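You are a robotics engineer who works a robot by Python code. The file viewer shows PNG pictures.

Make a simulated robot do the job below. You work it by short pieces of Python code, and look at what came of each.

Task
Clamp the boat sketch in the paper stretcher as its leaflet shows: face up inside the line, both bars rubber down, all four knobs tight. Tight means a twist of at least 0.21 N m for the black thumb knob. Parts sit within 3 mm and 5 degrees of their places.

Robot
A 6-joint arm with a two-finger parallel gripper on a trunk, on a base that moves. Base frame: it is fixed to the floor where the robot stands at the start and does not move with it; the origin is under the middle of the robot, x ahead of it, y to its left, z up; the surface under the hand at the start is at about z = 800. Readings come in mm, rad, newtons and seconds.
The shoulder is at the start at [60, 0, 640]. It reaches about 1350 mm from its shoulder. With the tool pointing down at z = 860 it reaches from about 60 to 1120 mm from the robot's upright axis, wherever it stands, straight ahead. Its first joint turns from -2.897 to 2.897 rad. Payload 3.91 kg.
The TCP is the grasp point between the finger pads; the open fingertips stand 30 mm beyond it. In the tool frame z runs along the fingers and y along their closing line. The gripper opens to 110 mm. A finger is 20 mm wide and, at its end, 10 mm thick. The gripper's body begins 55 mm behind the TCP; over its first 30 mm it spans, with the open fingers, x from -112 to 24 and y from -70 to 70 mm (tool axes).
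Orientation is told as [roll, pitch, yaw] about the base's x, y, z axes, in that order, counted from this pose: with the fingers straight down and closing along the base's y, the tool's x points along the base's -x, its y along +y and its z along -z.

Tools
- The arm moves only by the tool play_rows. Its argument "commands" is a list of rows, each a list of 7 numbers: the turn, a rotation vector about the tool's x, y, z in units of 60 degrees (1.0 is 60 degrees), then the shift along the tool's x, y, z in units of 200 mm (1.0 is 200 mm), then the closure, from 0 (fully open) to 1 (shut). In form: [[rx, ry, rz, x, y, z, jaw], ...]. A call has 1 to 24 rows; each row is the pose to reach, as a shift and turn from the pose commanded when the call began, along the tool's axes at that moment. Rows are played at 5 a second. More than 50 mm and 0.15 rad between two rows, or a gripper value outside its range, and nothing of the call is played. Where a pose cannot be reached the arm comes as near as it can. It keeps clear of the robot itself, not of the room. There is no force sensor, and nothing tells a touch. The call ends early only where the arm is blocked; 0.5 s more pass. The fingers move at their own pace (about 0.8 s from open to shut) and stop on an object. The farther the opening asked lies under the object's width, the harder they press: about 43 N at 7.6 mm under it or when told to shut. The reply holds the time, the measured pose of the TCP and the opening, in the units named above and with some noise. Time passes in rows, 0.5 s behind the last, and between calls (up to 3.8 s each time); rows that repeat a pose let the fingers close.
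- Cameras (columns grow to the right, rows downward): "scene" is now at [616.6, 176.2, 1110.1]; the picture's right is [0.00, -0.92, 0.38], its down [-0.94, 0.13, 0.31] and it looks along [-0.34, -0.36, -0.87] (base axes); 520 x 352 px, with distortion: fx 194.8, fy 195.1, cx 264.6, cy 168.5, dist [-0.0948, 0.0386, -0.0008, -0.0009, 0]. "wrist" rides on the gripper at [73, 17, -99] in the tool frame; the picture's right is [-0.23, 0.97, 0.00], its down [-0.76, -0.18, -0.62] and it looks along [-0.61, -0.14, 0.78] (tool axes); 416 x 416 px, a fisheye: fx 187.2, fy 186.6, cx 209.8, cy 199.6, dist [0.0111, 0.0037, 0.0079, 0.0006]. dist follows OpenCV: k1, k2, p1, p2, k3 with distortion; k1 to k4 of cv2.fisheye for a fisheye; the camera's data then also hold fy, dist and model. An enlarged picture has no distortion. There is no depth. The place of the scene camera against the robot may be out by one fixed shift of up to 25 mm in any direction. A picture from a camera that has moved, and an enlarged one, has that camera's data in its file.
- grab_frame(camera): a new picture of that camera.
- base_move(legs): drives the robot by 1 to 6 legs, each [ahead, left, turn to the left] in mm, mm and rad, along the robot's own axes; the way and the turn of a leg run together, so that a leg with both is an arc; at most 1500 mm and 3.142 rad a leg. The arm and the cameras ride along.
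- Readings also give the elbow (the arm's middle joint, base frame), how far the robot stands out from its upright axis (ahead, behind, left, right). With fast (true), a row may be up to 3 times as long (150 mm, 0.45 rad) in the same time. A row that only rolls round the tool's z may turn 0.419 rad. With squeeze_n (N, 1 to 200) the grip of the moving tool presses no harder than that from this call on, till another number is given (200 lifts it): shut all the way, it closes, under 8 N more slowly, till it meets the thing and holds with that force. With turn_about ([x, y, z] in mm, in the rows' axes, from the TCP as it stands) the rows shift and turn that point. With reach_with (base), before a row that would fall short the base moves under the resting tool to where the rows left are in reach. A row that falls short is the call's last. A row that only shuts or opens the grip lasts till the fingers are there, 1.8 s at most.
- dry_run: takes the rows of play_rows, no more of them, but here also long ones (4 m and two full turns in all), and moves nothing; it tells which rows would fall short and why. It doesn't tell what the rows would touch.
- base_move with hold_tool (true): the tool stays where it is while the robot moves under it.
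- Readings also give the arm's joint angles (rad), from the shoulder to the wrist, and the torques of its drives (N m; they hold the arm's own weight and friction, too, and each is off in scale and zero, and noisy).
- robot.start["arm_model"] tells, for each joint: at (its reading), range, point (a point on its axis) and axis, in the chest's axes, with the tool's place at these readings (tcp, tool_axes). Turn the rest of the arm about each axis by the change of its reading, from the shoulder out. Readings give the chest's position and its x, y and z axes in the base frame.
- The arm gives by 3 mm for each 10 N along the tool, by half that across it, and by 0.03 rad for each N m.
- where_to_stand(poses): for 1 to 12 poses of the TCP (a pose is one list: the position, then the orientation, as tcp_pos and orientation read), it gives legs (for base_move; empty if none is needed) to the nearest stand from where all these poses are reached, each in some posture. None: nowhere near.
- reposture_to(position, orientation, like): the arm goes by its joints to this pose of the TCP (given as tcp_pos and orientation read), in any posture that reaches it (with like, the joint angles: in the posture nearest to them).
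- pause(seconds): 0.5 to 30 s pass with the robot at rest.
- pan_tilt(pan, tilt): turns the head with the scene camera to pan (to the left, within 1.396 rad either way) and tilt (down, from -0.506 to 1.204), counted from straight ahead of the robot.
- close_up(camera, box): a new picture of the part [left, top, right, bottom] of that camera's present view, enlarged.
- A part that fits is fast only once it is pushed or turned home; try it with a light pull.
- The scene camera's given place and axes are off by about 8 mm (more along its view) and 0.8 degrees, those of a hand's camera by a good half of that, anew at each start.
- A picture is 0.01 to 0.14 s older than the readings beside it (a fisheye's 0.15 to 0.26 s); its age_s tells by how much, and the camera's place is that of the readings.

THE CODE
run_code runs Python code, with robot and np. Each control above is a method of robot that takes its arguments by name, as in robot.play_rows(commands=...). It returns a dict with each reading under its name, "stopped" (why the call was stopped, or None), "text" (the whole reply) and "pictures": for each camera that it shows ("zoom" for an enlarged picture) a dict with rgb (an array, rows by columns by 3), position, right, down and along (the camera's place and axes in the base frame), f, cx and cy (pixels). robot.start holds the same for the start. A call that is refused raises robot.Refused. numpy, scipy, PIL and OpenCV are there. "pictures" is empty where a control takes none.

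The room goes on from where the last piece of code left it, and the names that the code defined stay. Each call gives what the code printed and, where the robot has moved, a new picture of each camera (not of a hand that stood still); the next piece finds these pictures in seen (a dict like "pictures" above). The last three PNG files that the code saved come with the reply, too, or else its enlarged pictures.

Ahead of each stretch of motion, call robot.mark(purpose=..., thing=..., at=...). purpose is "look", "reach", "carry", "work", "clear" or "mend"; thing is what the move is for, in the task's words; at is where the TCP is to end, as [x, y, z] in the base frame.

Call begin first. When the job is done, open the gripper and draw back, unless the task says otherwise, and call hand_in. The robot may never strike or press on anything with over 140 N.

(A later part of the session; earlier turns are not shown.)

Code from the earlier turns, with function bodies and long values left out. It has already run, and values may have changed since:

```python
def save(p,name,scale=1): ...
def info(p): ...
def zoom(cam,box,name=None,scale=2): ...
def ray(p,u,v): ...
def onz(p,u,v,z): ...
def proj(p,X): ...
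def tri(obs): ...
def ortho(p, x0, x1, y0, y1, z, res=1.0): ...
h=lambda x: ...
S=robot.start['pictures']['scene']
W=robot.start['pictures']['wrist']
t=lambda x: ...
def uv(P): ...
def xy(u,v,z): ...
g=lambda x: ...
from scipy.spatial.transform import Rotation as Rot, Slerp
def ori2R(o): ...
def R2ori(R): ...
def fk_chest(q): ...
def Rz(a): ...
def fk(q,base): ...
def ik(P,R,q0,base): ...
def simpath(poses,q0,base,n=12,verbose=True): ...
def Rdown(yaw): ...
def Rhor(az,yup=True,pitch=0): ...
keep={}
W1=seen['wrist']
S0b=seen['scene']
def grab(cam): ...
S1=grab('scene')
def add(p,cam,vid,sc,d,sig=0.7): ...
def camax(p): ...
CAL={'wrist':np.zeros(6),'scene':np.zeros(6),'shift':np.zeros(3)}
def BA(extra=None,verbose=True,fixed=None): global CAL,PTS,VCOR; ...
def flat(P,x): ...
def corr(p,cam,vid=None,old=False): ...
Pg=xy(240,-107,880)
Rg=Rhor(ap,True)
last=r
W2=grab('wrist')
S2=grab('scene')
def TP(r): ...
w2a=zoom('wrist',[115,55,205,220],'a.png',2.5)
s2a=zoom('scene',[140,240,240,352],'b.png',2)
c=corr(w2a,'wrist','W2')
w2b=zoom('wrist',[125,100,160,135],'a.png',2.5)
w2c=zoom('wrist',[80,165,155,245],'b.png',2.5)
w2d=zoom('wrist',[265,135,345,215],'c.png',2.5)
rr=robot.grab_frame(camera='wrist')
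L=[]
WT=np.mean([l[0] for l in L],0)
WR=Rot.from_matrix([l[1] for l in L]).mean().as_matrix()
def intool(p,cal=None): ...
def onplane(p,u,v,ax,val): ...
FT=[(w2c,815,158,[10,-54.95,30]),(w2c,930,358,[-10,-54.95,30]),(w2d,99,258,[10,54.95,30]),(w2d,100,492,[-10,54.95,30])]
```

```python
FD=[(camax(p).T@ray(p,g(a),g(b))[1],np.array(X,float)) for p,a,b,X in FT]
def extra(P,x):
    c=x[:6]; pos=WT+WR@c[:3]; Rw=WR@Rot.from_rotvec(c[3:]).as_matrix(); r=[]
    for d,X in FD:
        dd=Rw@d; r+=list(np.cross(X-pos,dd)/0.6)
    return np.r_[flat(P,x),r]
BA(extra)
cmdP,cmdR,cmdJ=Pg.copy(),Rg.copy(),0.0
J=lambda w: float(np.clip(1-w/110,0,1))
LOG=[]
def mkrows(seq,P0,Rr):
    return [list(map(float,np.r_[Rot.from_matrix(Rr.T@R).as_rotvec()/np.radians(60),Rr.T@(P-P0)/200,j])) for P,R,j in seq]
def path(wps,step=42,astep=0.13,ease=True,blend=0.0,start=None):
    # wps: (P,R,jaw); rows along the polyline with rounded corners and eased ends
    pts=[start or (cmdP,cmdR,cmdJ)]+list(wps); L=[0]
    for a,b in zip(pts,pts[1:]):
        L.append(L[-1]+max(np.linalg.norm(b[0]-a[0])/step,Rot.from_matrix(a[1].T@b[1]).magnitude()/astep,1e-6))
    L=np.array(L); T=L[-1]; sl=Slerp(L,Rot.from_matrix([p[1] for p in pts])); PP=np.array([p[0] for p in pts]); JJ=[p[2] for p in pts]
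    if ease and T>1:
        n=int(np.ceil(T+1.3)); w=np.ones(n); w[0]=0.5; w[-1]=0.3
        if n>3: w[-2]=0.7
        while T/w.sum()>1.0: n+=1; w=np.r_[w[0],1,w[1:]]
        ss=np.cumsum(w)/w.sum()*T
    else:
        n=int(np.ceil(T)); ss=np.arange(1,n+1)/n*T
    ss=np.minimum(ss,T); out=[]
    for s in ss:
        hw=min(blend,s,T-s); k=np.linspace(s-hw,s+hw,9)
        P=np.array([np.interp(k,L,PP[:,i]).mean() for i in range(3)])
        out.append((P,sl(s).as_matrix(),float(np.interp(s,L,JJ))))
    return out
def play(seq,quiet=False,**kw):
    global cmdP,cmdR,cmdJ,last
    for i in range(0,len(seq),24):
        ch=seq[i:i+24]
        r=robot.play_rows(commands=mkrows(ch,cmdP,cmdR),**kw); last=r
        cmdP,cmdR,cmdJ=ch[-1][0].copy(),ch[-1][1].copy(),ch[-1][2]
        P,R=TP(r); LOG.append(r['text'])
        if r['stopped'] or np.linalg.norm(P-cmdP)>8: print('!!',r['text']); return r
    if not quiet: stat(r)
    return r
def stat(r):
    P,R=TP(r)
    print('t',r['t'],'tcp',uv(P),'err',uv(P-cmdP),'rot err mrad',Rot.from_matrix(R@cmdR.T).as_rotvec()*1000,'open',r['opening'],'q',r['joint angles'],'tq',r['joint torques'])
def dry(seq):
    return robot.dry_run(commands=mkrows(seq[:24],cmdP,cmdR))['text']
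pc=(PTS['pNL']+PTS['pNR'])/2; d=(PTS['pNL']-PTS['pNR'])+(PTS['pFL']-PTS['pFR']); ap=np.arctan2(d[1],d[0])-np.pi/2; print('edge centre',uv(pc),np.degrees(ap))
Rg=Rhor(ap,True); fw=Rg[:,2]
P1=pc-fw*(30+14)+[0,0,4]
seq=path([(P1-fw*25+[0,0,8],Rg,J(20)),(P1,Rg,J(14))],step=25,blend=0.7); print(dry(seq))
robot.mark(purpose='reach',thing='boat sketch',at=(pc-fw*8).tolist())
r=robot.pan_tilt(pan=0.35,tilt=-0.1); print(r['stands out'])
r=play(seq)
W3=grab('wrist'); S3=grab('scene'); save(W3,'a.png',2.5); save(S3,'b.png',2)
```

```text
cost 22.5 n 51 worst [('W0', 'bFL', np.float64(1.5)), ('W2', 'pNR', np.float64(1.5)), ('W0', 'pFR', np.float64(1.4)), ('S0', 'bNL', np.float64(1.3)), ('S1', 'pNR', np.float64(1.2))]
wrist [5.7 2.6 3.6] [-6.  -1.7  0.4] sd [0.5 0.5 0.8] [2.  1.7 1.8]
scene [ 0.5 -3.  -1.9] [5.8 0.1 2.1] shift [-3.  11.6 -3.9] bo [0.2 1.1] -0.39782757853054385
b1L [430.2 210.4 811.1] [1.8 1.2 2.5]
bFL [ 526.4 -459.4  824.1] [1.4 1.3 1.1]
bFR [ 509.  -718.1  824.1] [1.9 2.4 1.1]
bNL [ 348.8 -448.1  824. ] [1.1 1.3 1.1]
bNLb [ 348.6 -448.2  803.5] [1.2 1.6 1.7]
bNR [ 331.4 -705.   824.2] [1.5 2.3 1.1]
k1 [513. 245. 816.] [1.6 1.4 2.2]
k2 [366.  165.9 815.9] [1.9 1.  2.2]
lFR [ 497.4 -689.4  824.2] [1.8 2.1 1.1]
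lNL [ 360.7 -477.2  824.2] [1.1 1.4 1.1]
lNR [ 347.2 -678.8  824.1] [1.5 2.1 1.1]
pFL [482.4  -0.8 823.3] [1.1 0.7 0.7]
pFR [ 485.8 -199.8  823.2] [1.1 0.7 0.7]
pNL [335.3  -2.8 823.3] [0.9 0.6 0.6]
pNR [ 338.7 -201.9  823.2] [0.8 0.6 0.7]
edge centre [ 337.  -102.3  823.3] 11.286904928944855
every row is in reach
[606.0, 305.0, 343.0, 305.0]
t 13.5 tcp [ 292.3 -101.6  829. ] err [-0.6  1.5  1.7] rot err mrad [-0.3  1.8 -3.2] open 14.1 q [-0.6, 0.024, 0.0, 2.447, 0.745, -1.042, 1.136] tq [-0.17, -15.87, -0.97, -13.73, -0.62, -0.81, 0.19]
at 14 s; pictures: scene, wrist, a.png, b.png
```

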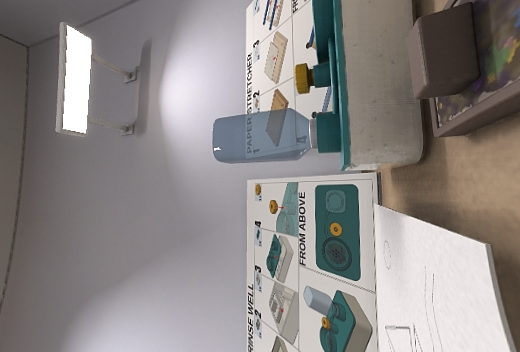

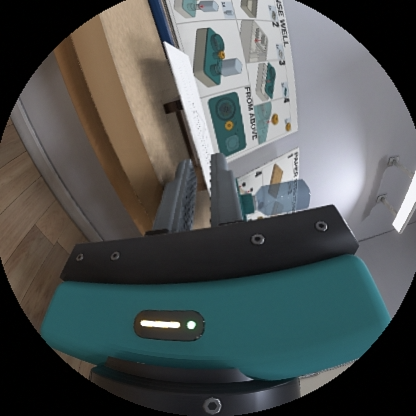

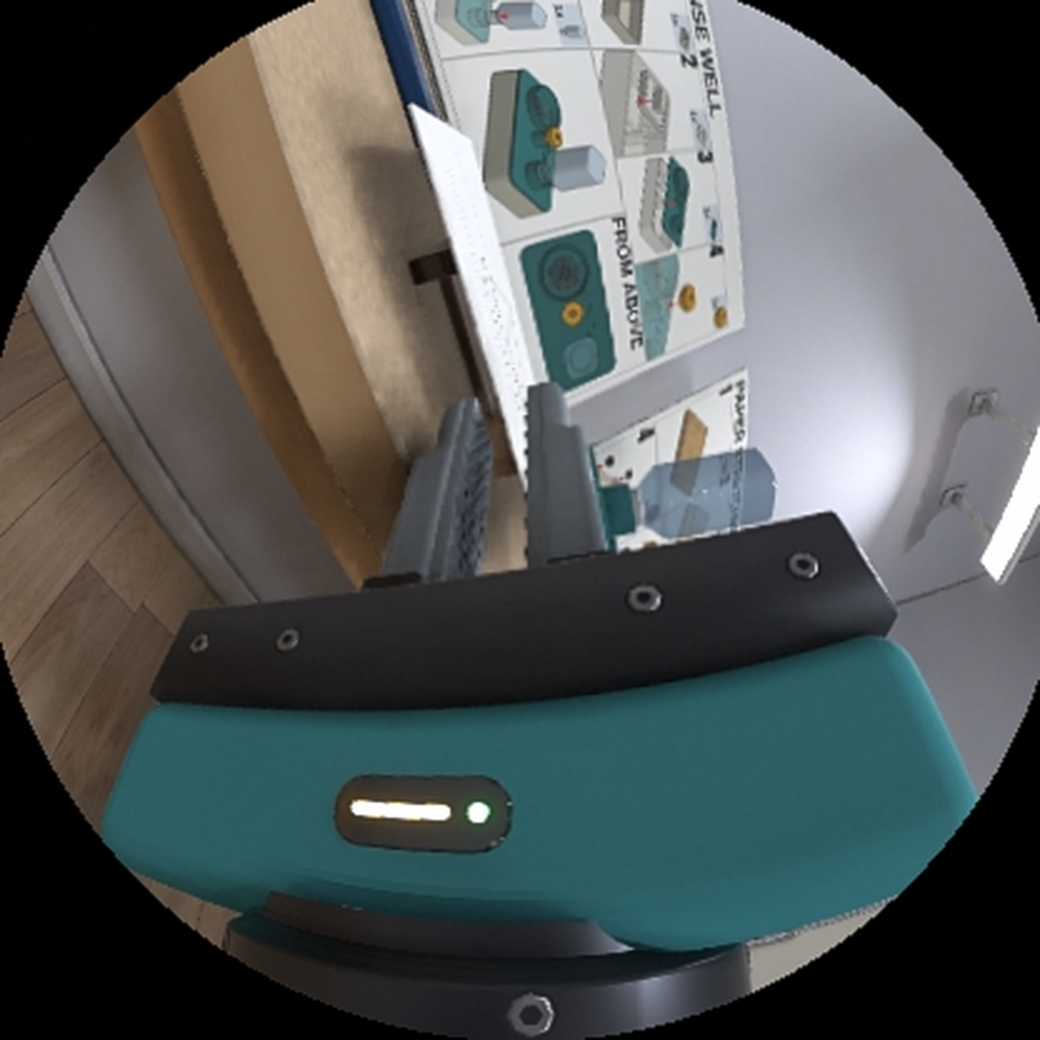

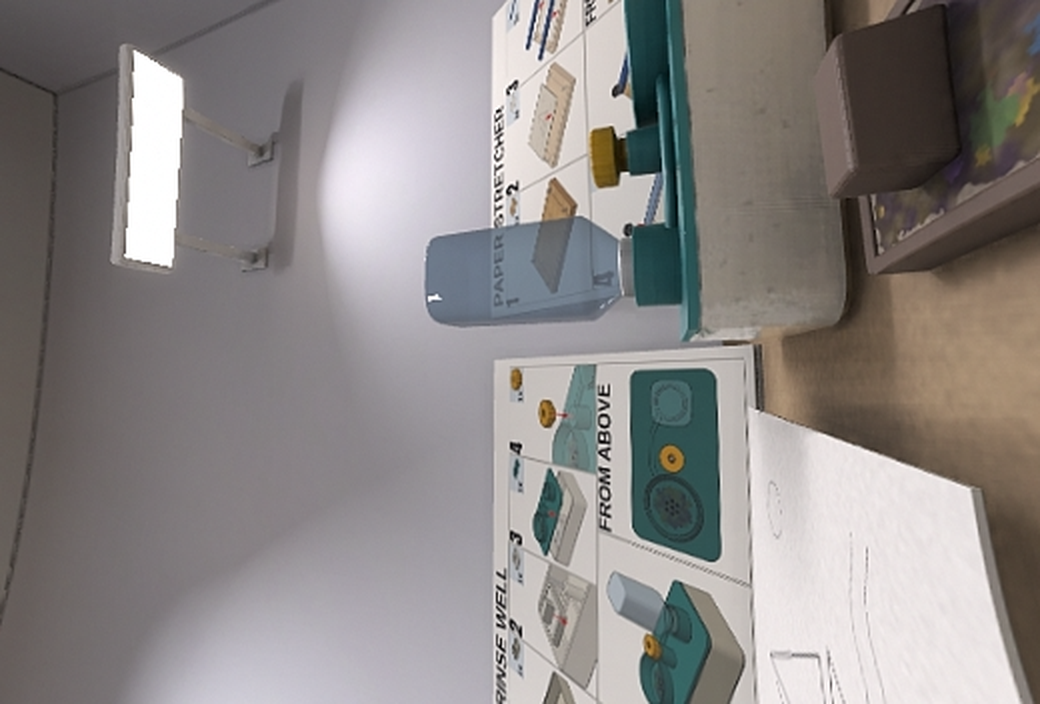

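```python
w3a=zoom('wrist',[170,140,235,205],'a.png',2.5)
w3b=zoom('wrist',[150,30,205,85],'b.png',2.5)
s3a=zoom('scene',[365,190,515,290],'c.png',2)
print(info(w3a))
c=corr(w3a,'wrist'); 
print('pred edge',[proj(c,PTS['pNL']+(PTS['pNR']-PTS['pNL'])*s)*2.5+0.75 for s in (0.3,0.5,0.7,0.9)])
c=corr(w3b,'wrist'); print(proj(c,PTS['pNL'])*2.5+.75,proj(c,PTS['pFL'])*2.5+.75)
c=corr(s3a,'scene'); print(proj(c,PTS['pNR'])*2+.5,proj(c,PTS['pFR'])*2+.5)
P,R=TP(last); print(R.T@(W3['position']-P))
```

```text
{'position': [196.9, 5.0, 846.8], 'right': [0.0486, -0.2227, 0.9737], 'down': [-0.466, -0.8673, -0.1751], 'along': [0.8835, -0.4452, -0.1459], 'f': 1141.1, 'cx': 255.2, 'cy': 382.2, 'age_s': 0.25, 'rgb': (416, 416, 3)}
pred edge [array([ 204.2, -383.6]), array([440.5, 381.5]), array([612.4, 938.2]), array([ 743.2, 1361.5])]
[326.5 297.5] [670.3 604.1]
[1068.9  364. ] [104.9  83.7]
[ 72.7  17.6 -96.7]
at 14 s; pictures: a.png, b.png, c.png
```

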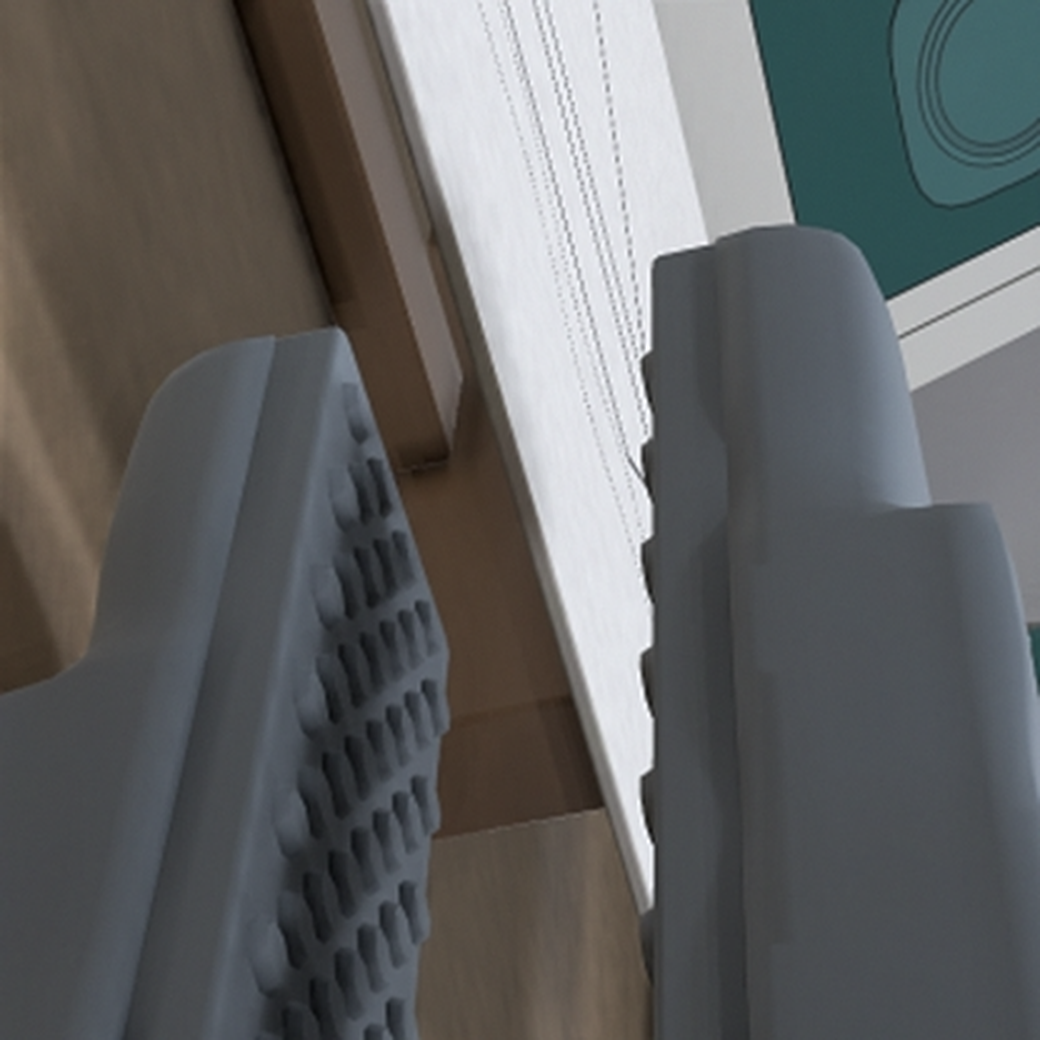

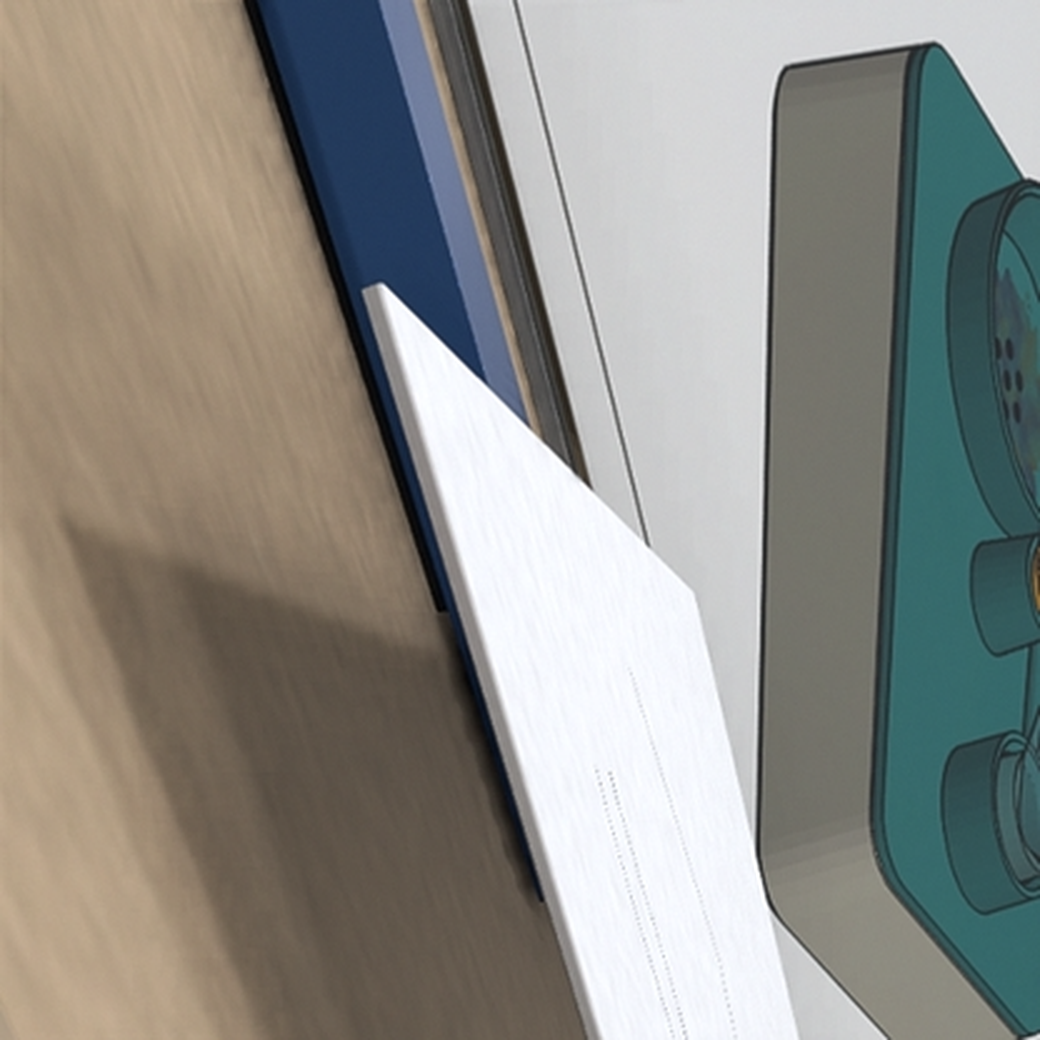

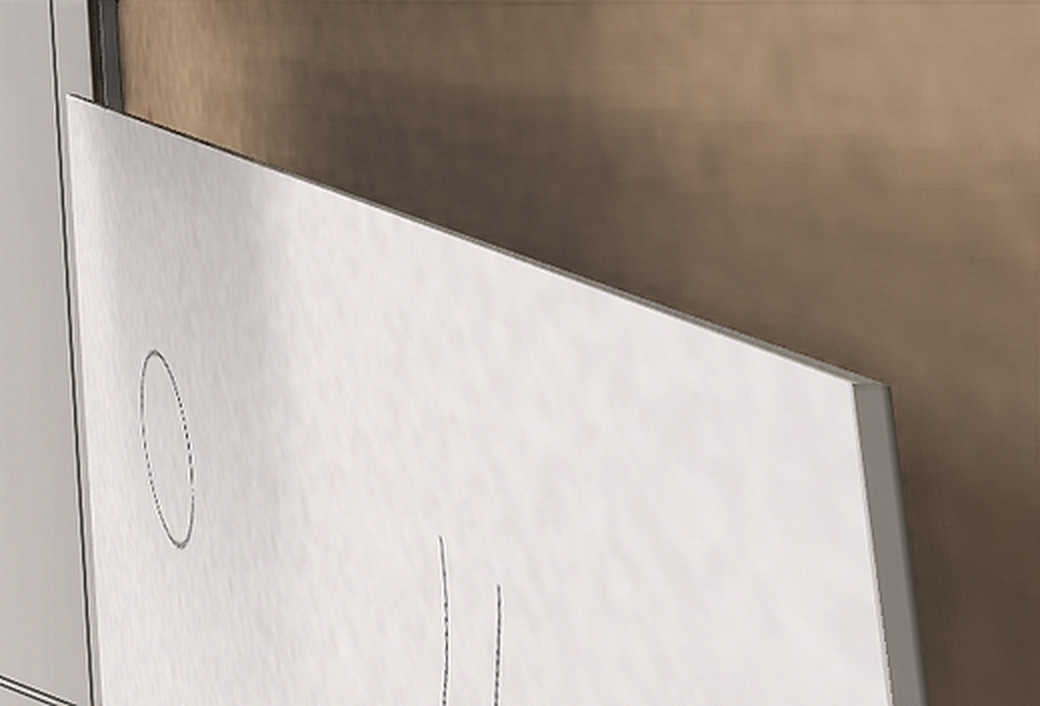

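```python
a=intool(w3a); b=intool(w3b)
print('lower tip',onplane(a,g(343),g(326),0,10),onplane(a,g(449),g(655),0,-10),'upper tip',onplane(a,g(652),g(259),0,10))
for zz in (44,):
    print('paper top edge',[onplane(a,g(x),g(y),2,zz) for x,y in [(382,0),(512,420),(650,880)]],onplane(b,g(382),g(284),2,zz),onplane(b,g(362),g(289),2,zz), 'far',onplane(b,g(694),g(593),2,zz+148))
print([ (R.T@(PTS[n]-cmdP)) for n in ('pNL','pNR','pFL')])
r=robot.dry_run(commands=[[0,0,0,0,0,0,cmdJ]]); print(r['text'])
```

```text
lower tip [10.  -7.7 29.2] [-10.   -8.   30.3] upper tip [10.   7.7 29.2]
paper top edge [array([19.9, -3.9, 44. ]), array([-4.3, -3.6, 44. ]), array([-37.2,  -3.4,  44. ])] [99.2 -3.7 44. ] [99.3 -4.8 44. ] far [ 99.7  -2.9 192. ]
[array([99.7, -3.9, 43.7]), array([-99.4,  -4. ,  44.3]), array([ 99.6,  -3.6, 190.8])]
every row is in reach
at 14 s; pictures: scene, wrist
```

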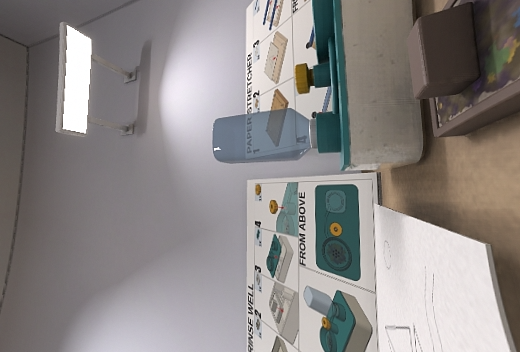

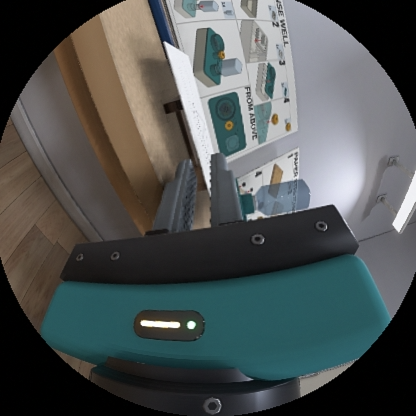

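```python
def wpose(p,P=None,R=None):
    q=intool(p); P=cmdP if P is None else P; R=cmdR if R is None else R
    q['position']=P+R@q['position']
    for k in ('right','down','along'): q[k]=R@q[k]
    return q
print('bottle top',uv(tri([(corr(S3,'scene'),h(426),h(285)),(corr(S1,'scene','S1'),t(905),t(440))])[0]))
P2=cmdP+fw*29
robot.mark(purpose='reach',thing='boat sketch',at=P2.tolist())
seq=[(cmdP+fw*12,Rg,J(14)),(cmdP+fw*24,Rg,J(14)),(P2,Rg,J(14)),(P2,Rg,1.0)]
r=play(seq)
w4a=zoom('wrist',[150,110,250,210],'a.png',2.5)
```

```text
bottle top [ 444.1 -260.6  983.3]
t 15.0 tcp [ 320.9 -102.8  827.7] err [-1.1 -0.2  0.4] rot err mrad [-0.6 -2.4 -4.2] open 0.0 q [-0.562, 0.063, 0.0, 2.409, 0.703, -1.031, 1.157] tq [-0.58, -17.54, -1.2, -13.7, -0.7, -1.01, 0.28]
at 15 s; pictures: scene, wrist, a.png
```

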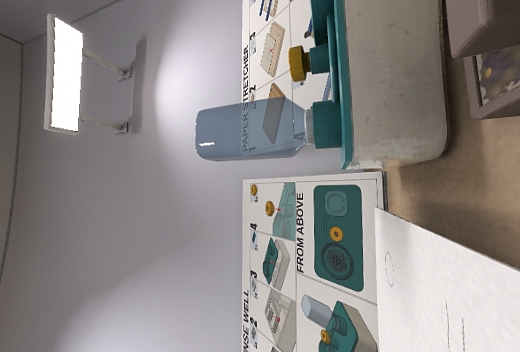

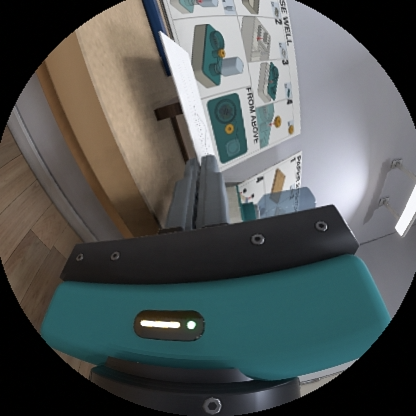

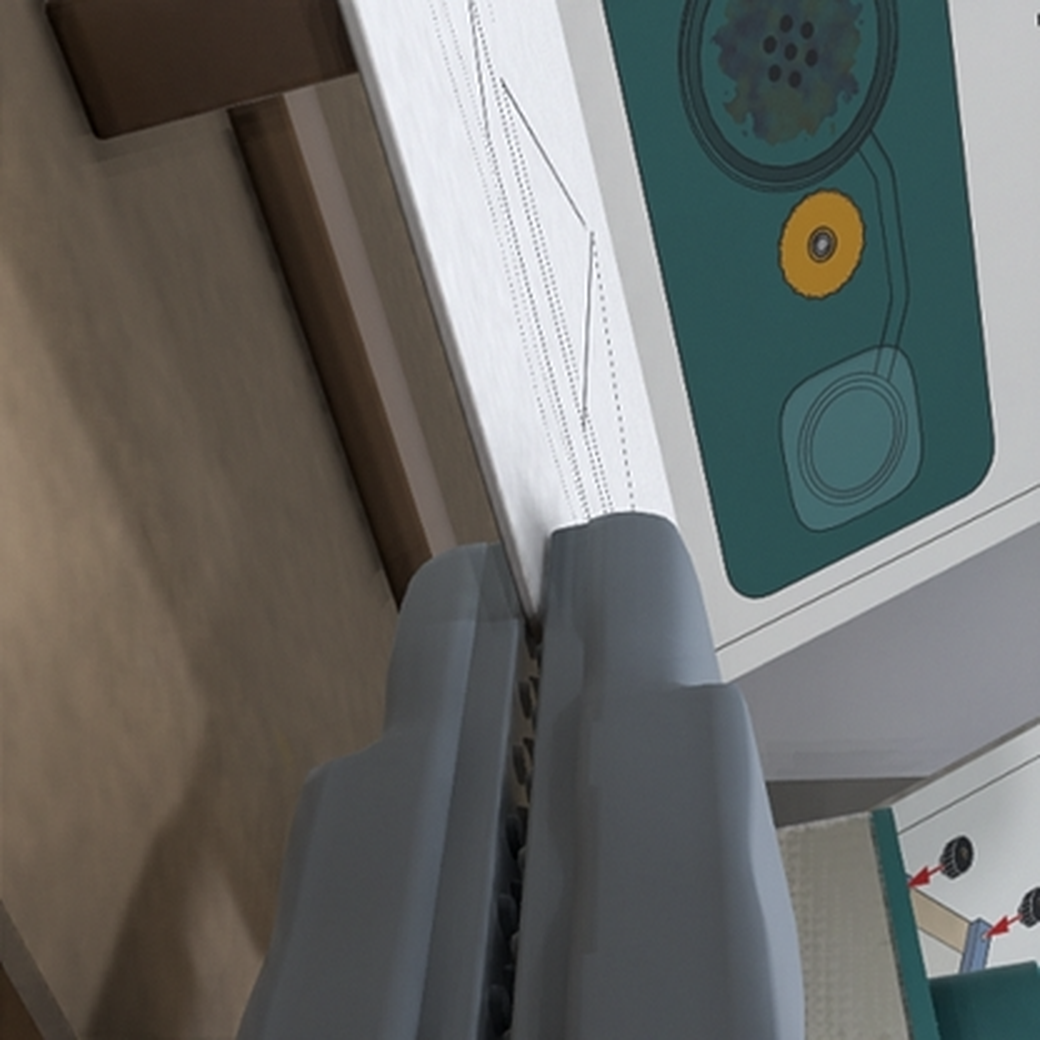

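```python
robot.mark(purpose='carry',thing='boat sketch',at=xy(306,-575,825).tolist())
seq=path([(cmdP+[0,0,22],Rg,1.0),(xy(292,-104,905),Rg,1.0)],step=30,blend=0.6)
r=play(seq)
W5=grab('wrist'); S5=grab('scene'); save(W5,'a.png',2.5); save(S5,'b.png',2)
w5b=zoom('wrist',[145,20,215,90],'c.png',2.5)
```

```text
t 16.5 tcp [ 292.5 -103.4  904.3] err [ 0.5  0.6 -0.7] rot err mrad [-0.6 -2.4 -4.2] open 0.0 q [-0.599, -0.082, 0.0, 2.381, 0.824, -0.923, 0.99] tq [-0.12, -13.37, -1.02, -15.12, -0.62, -0.92, 0.1]
at 17 s; pictures: scene, wrist, a.png, b.png, c.png
```

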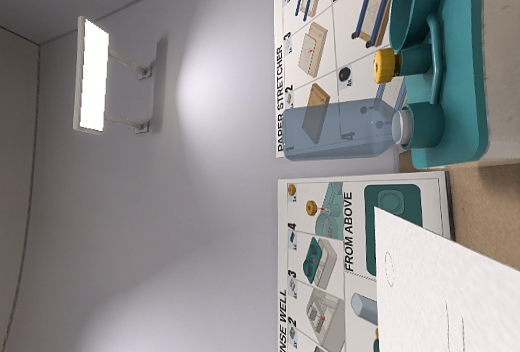

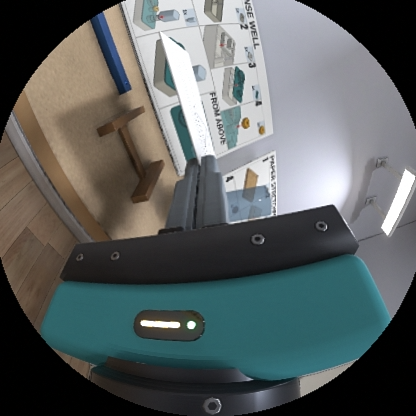

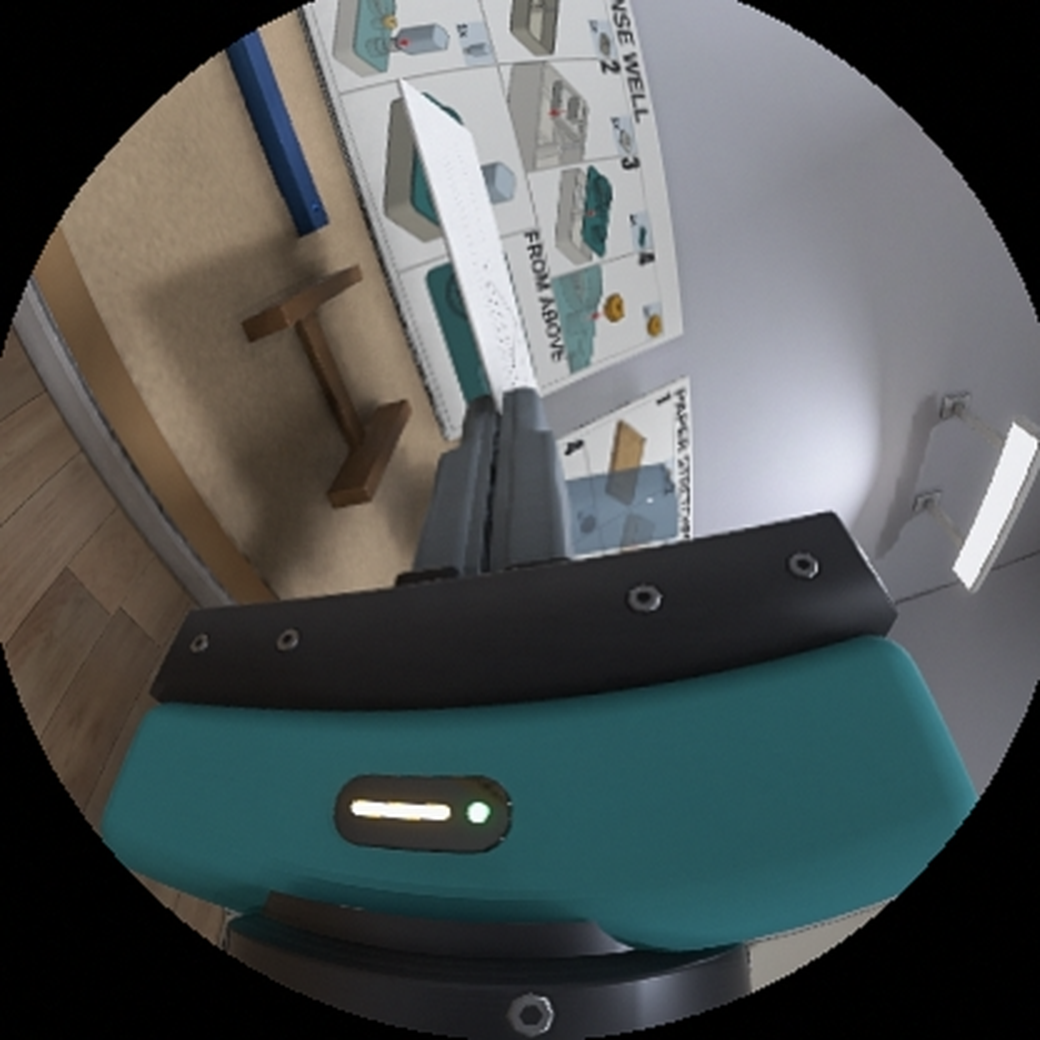

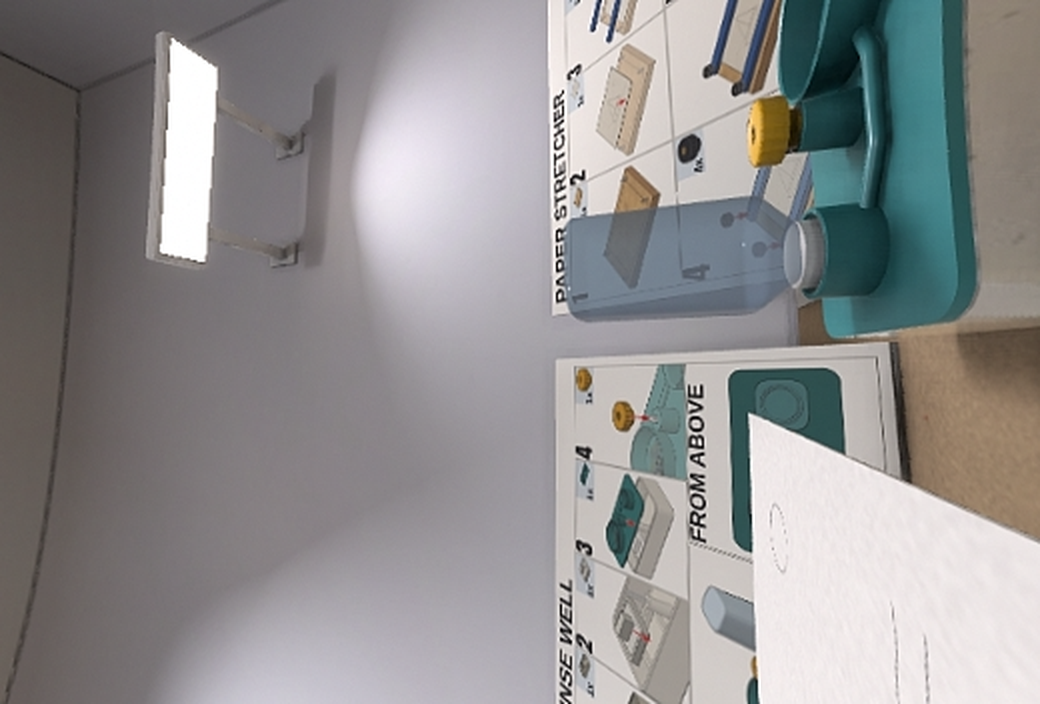

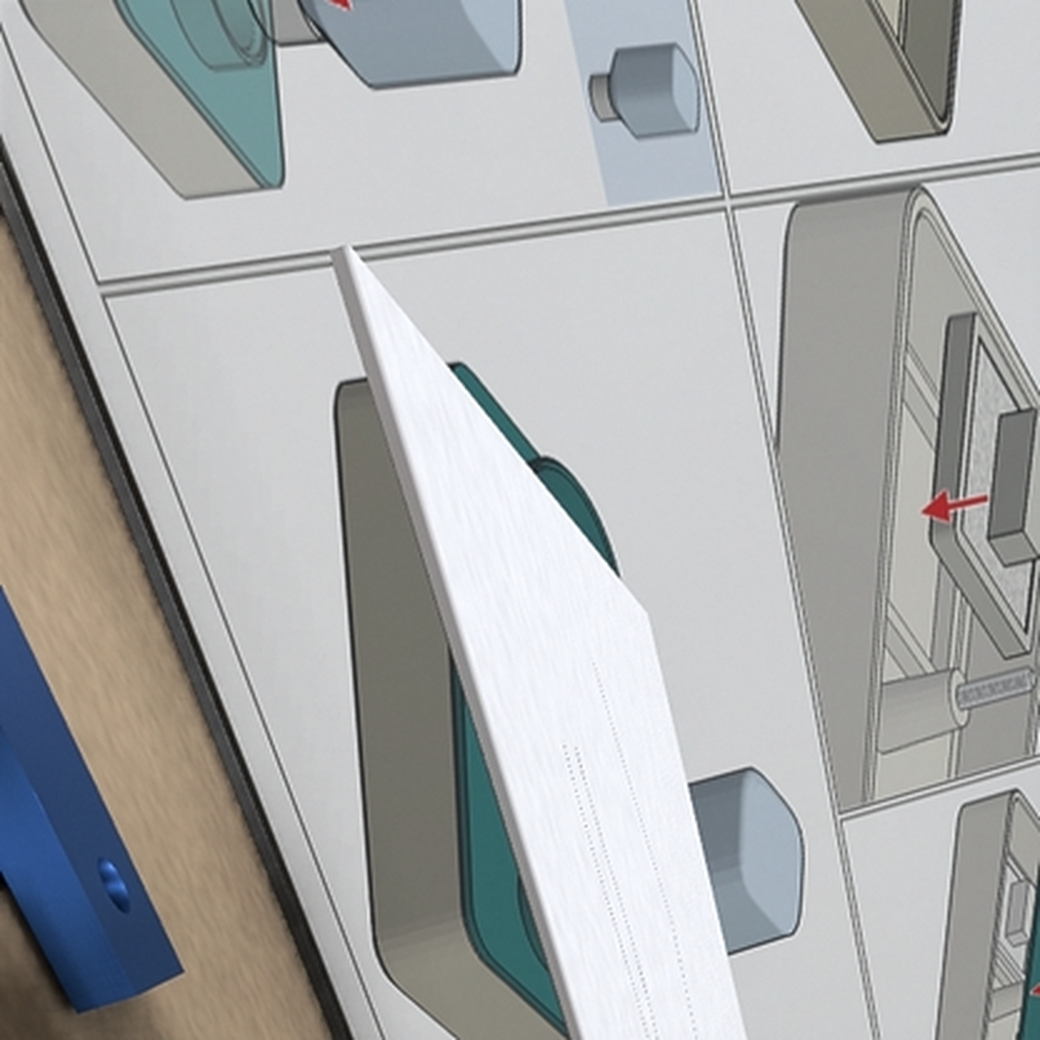

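```python
b=intool(w5b); print('NL',onplane(b,g(347),g(245),2,15),'FL',onplane(b,g(648),g(614),2,163))
keep['w5bar']=wpose(w5b)
dl=(PTS['lNL']-PTS['lNR']); db=(PTS['bNL']-PTS['bNR'])+(PTS['bFL']-PTS['bFR']); ab=np.arctan2(db[1],db[0])-np.pi/2; print(np.degrees(ab),np.degrees(np.arctan2(dl[1],dl[0]))-90)
Rb=Rhor(ab,True); fb=Rb[:,2]; lb=Rb[:,0]
lc=(PTS['lNL']+PTS['lNR'])/2; bc=(PTS['bNL']+PTS['bNR'])/2; marg=(lc-bc)@fb; print('margin',marg)
Ppl=lc-fb*(marg+2.5+30); Ppl[2]=824.1+0.6; print(uv(Ppl))
Rm=Rhor((ap+ab)/2,True)
seq=path([(xy(252,-135,995),Rg,1.0),(xy(238,-370,1010),Rm,1.0),(xy(245,-545,965),Rb,1.0),(Ppl+[0,0,48]-fb*8,Rb,1.0)],step=40,blend=1.2)
print(len(seq),dry(seq))
for P,R,j in seq: print(np.round(uv(P)),end=' ')
```

```text
NL [99.6  0.5 15. ] FL [100.4   0.4 163. ]
6.429595099044835 6.474791838845803
margin 13.839858783415469
[ 307.7 -574.9  824.7]
18 every row is in reach
[ 285. -110.  922.] [ 270. -121.  955.] [ 258. -140.  980.] [ 251. -167.  995.] [ 248. -204.  999.] [ 246. -242. 1002.] [ 243. -280. 1004.] [ 241. -318. 1007.] [ 240. -356. 1007.] [ 239. -393. 1003.] [ 240. -431.  994.] [ 242. -468.  985.] [ 244. -504.  975.] [ 250. -533.  959.] [ 263. -553.  935.] [ 281. -564.  904.] [ 294. -571.  882.] [ 300. -574.  873.]
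at 17 s; pictures: scene, wrist
```

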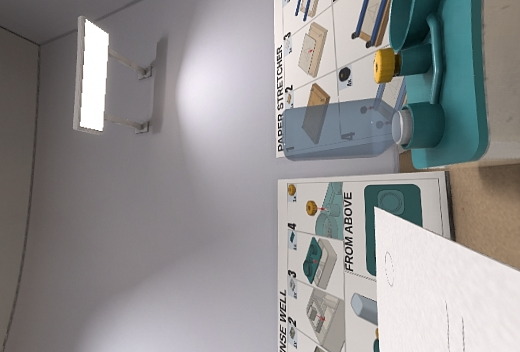

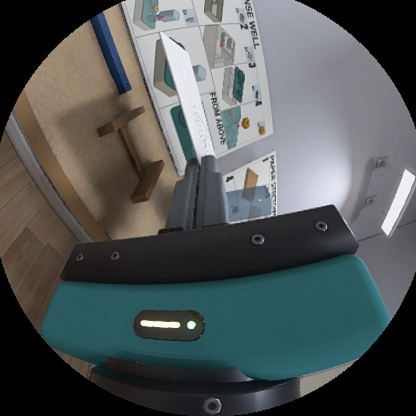

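```python
seq=path([(xy(250,-118,1012),Rg,1.0),(xy(238,-370,1018),Rm,1.0),(xy(245,-545,970),Rb,1.0),(Ppl+[0,0,48]-fb*8,Rb,1.0)],step=40,blend=1.2)
r=play(seq)
W6=grab('wrist'); S6=grab('scene'); save(W6,'a.png',2.5); save(S6,'b.png',2)
```

```text
t 21.5 tcp [ 299.1 -575.6  873.9] err [-0.6 -1.2  1.2] rot err mrad [ 2.9  1.1 -0.4] open 0.0 q [0.538, -0.091, 0.0, 2.461, -0.569, -0.885, 1.958] tq [-0.63, -12.19, -0.73, -14.5, 0.13, -0.85, 0.22]
at 21 s; pictures: scene, wrist, a.png, b.png
```

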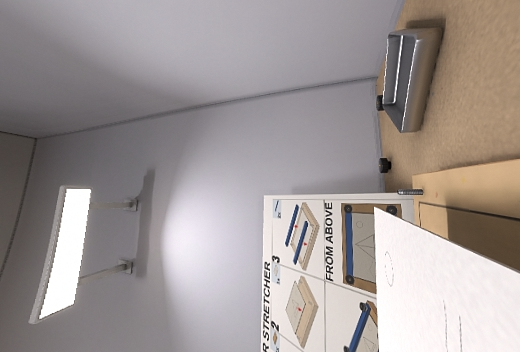

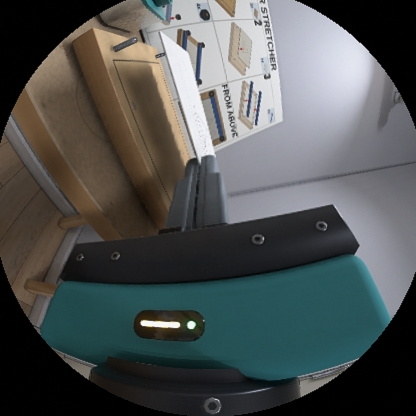

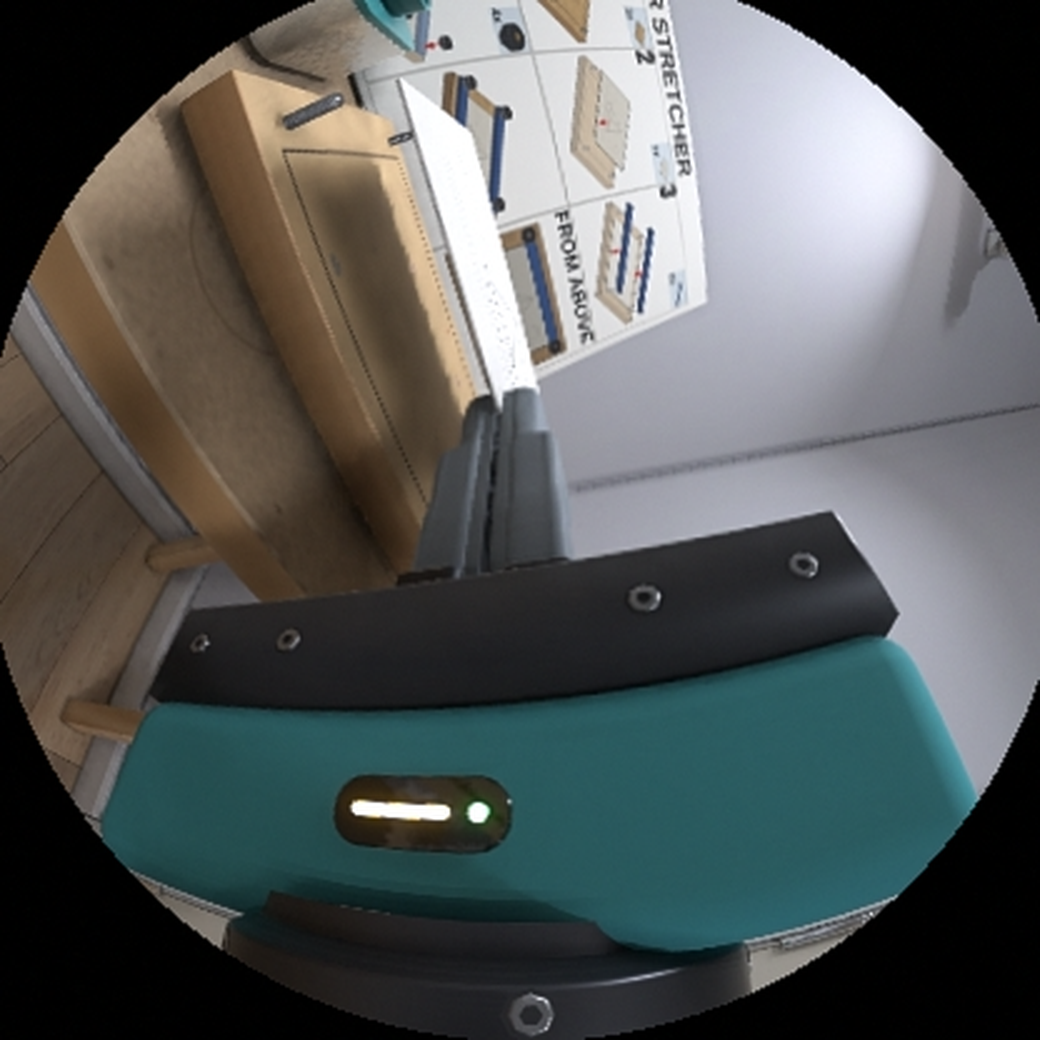

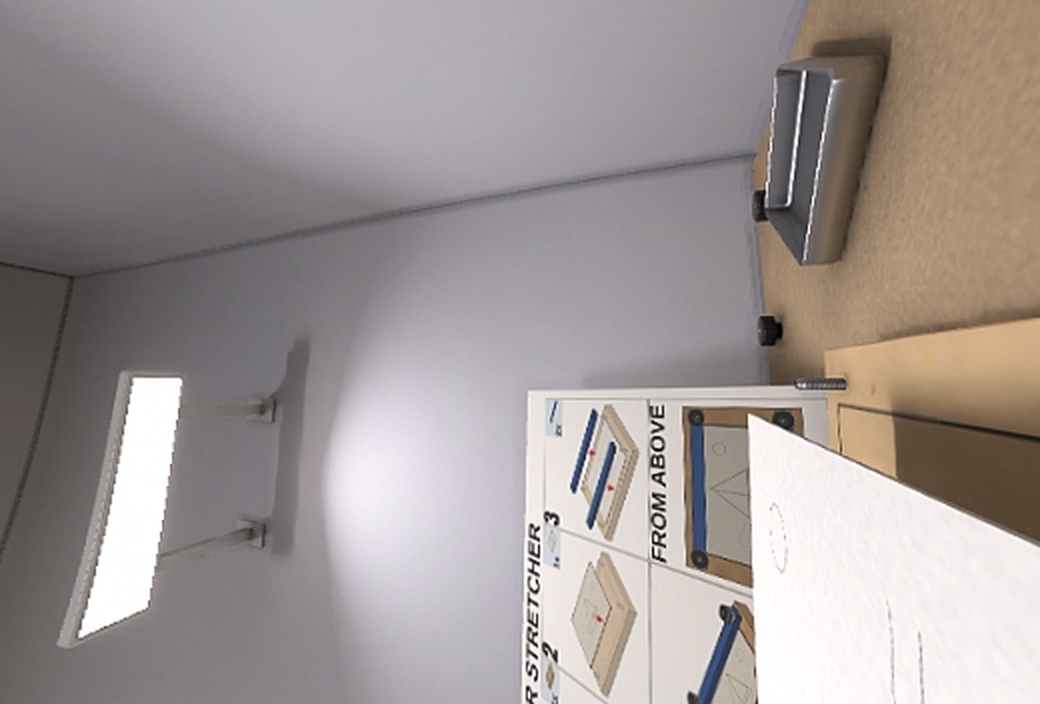

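```python
w6a=zoom('wrist',[68,22,170,95],'a.png',2.5)
s6a=zoom('scene',[360,140,448,215],'b.png',2)
s6b=zoom('scene',[355,85,425,135],'c.png',2)
V6=(cmdP.copy(),cmdR.copy())
c=wpose(w6a)
for n in ('bNL','bNLb','lNL','bFL'): print(n,proj(c,PTS[n])*2.5+.75)
```

```text
bNL [616.9 349.1]
bNLb [504.5 403.1]
lNL [793.5 626. ]
bFL [968.2 588.9]
at 21 s; pictures: a.png, b.png, c.png
```

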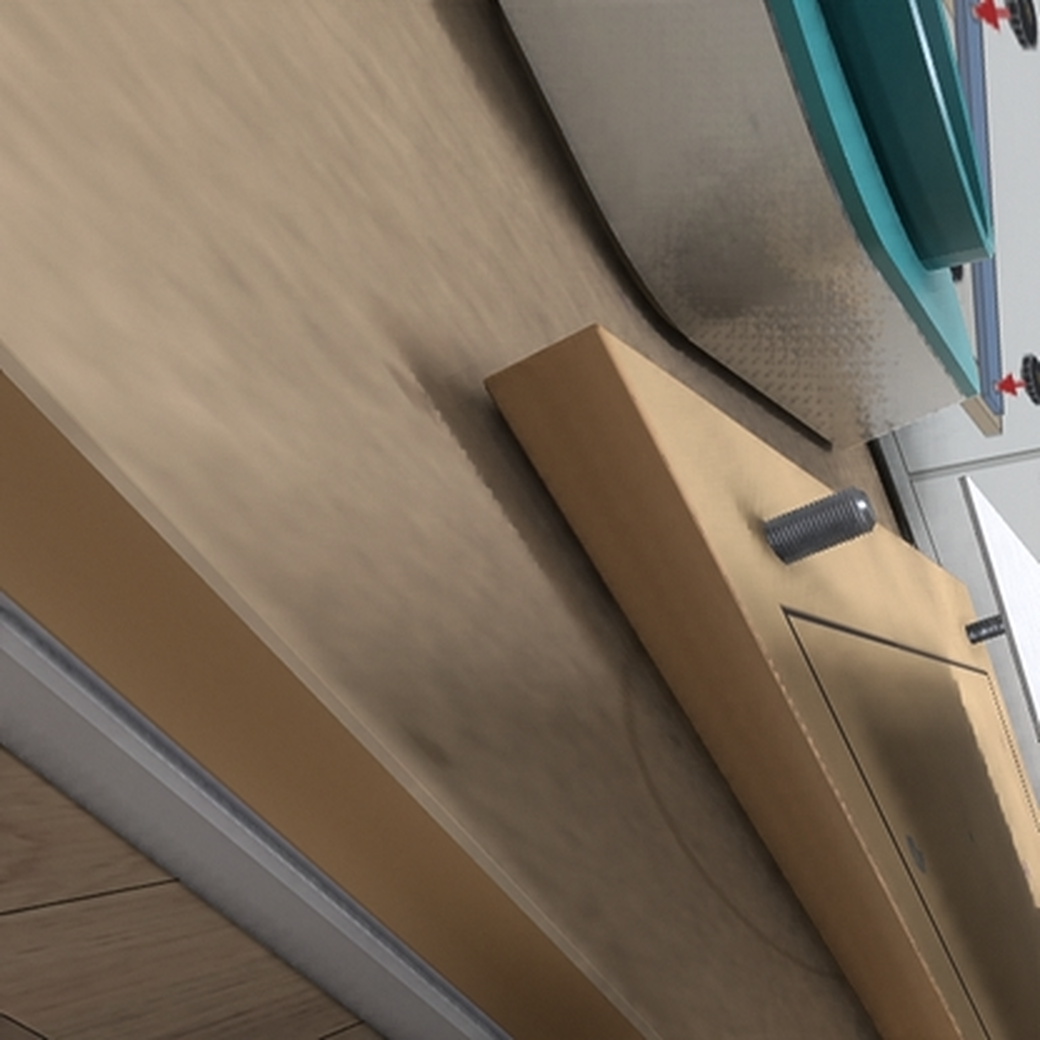

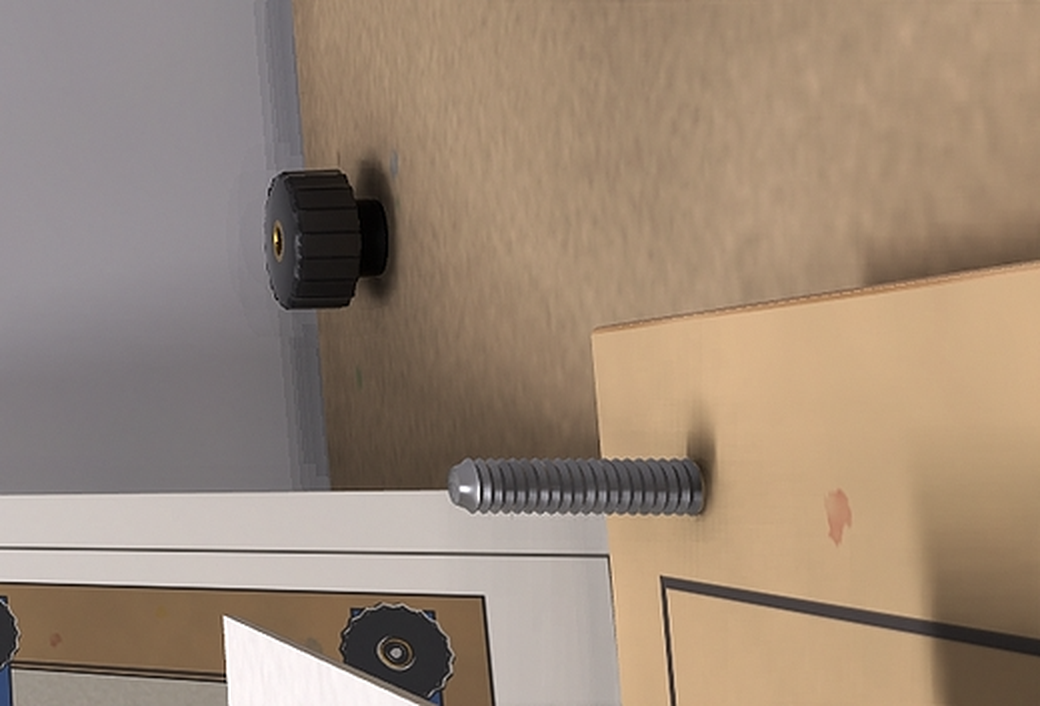

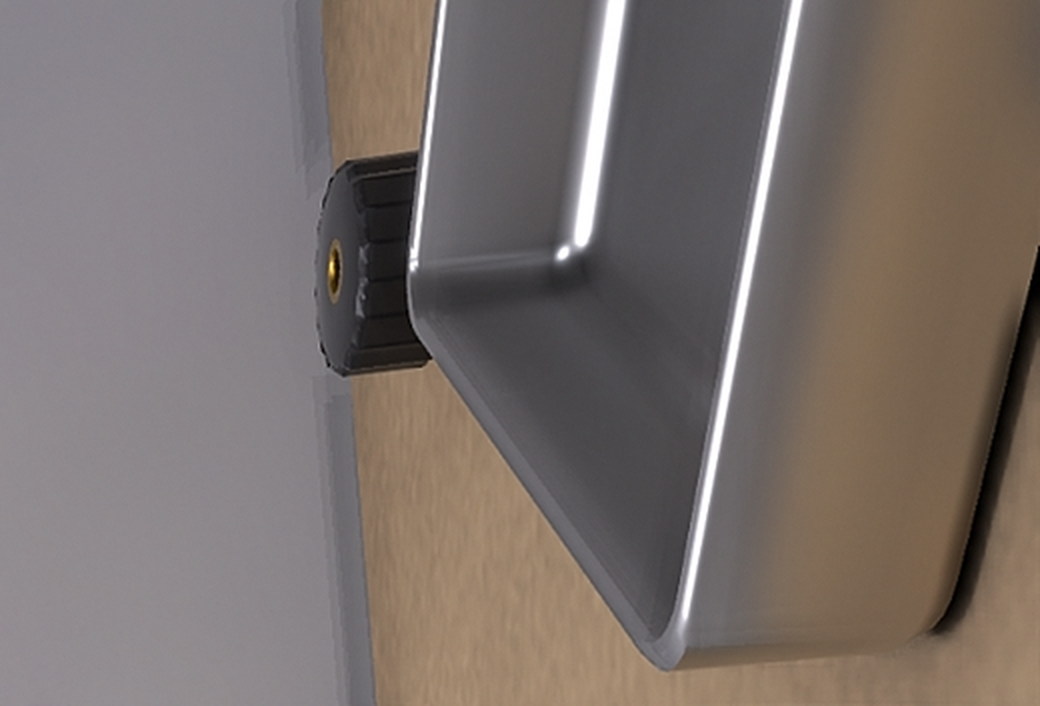

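```python
for a,b in [(S3,W3),(S5,W5),(S6,W6)]:
    print(camax(b).T@(a['position']-b['position']), Rot.from_matrix(camax(b).T@camax(a)).as_rotvec()*1000)
print('W6 in cmd',cmdR.T@(W6['position']-cmdP),Rot.from_matrix((cmdR@WR).T@camax(W6)).as_rotvec()*1000)
P,R=TP(last); print('W6 in reading',R.T@(W6['position']-P),Rot.from_matrix((R@WR).T@camax(W6)).as_rotvec()*1000)
print('W5 in cmd',Rg.T@(W5['position']-xy(292,-104,905)),Rot.from_matrix((Rg@WR).T@camax(W5)).as_rotvec()*1000)
print('W3 in cmd',Rg.T@(W3['position']-P1),Rot.from_matrix((Rg@WR).T@camax(W3)).as_rotvec()*1000)
print('W2 in cmd',Rhor(np.radians(11.2)).T@(W2['position']-Pg),Rot.from_matrix((Rhor(np.radians(11.2))@WR).T@camax(W2)).as_rotvec()*1000)
print(LOG[-1])
```

```text
[ 68.   93.4 179.4] [ 623.9 -908.7 2857.4]
[ 69.4  92.  180.2] [ 623.4 -907.6 2859.1]
[ 67.9  92.1 179.7] [ 624.5 -908.6 2858.1]
W6 in cmd [ 71.3  18.9 -98.5] [-1.2 -1.9  0.5]
W6 in reading [ 72.5  17.4 -98. ] [-0.7  0.5 -1.4]
W5 in cmd [ 74.5  15.  -97.8] [-3.7  3.2 -0.6]
W3 in cmd [ 74.5  19.5 -97.1] [-5.6 -3.1 -2. ]
W2 in cmd [ 73.7  15.4 -97. ] [-0.6 -3.1 -0.8]
t: 21.5
tcp_pos: [397.2, -512.8, 873.9]
orientation: [1.57, 0.003, -1.459]
opening: 0.0
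joint angles: [0.538, -0.091, 0.0, 2.461, -0.569, -0.885, 1.958]
joint torques: [-0.63, -12.19, -0.73, -14.5, 0.13, -0.85, 0.22]
elbow: [-203.8, -402.0, 1233.9]
joints allow a turn about the tool's z of: [1.047, -4.887]
robot x, y, heading: [-250.9, -418.9, 0.221]
stands out: [646.0, 305.0, 305.0, 360.0]
chest position: [-192.9, -408.8, 640.4]
chest axes: [[0.976, 0.2175, -0.0021], [-0.2175, 0.9761, 0.0006], [0.0022, -0.0002, 1.0]]
head pan, tilt: [0.351, -0.098]
at 21 s; pictures: none, as the robot has not moved
```

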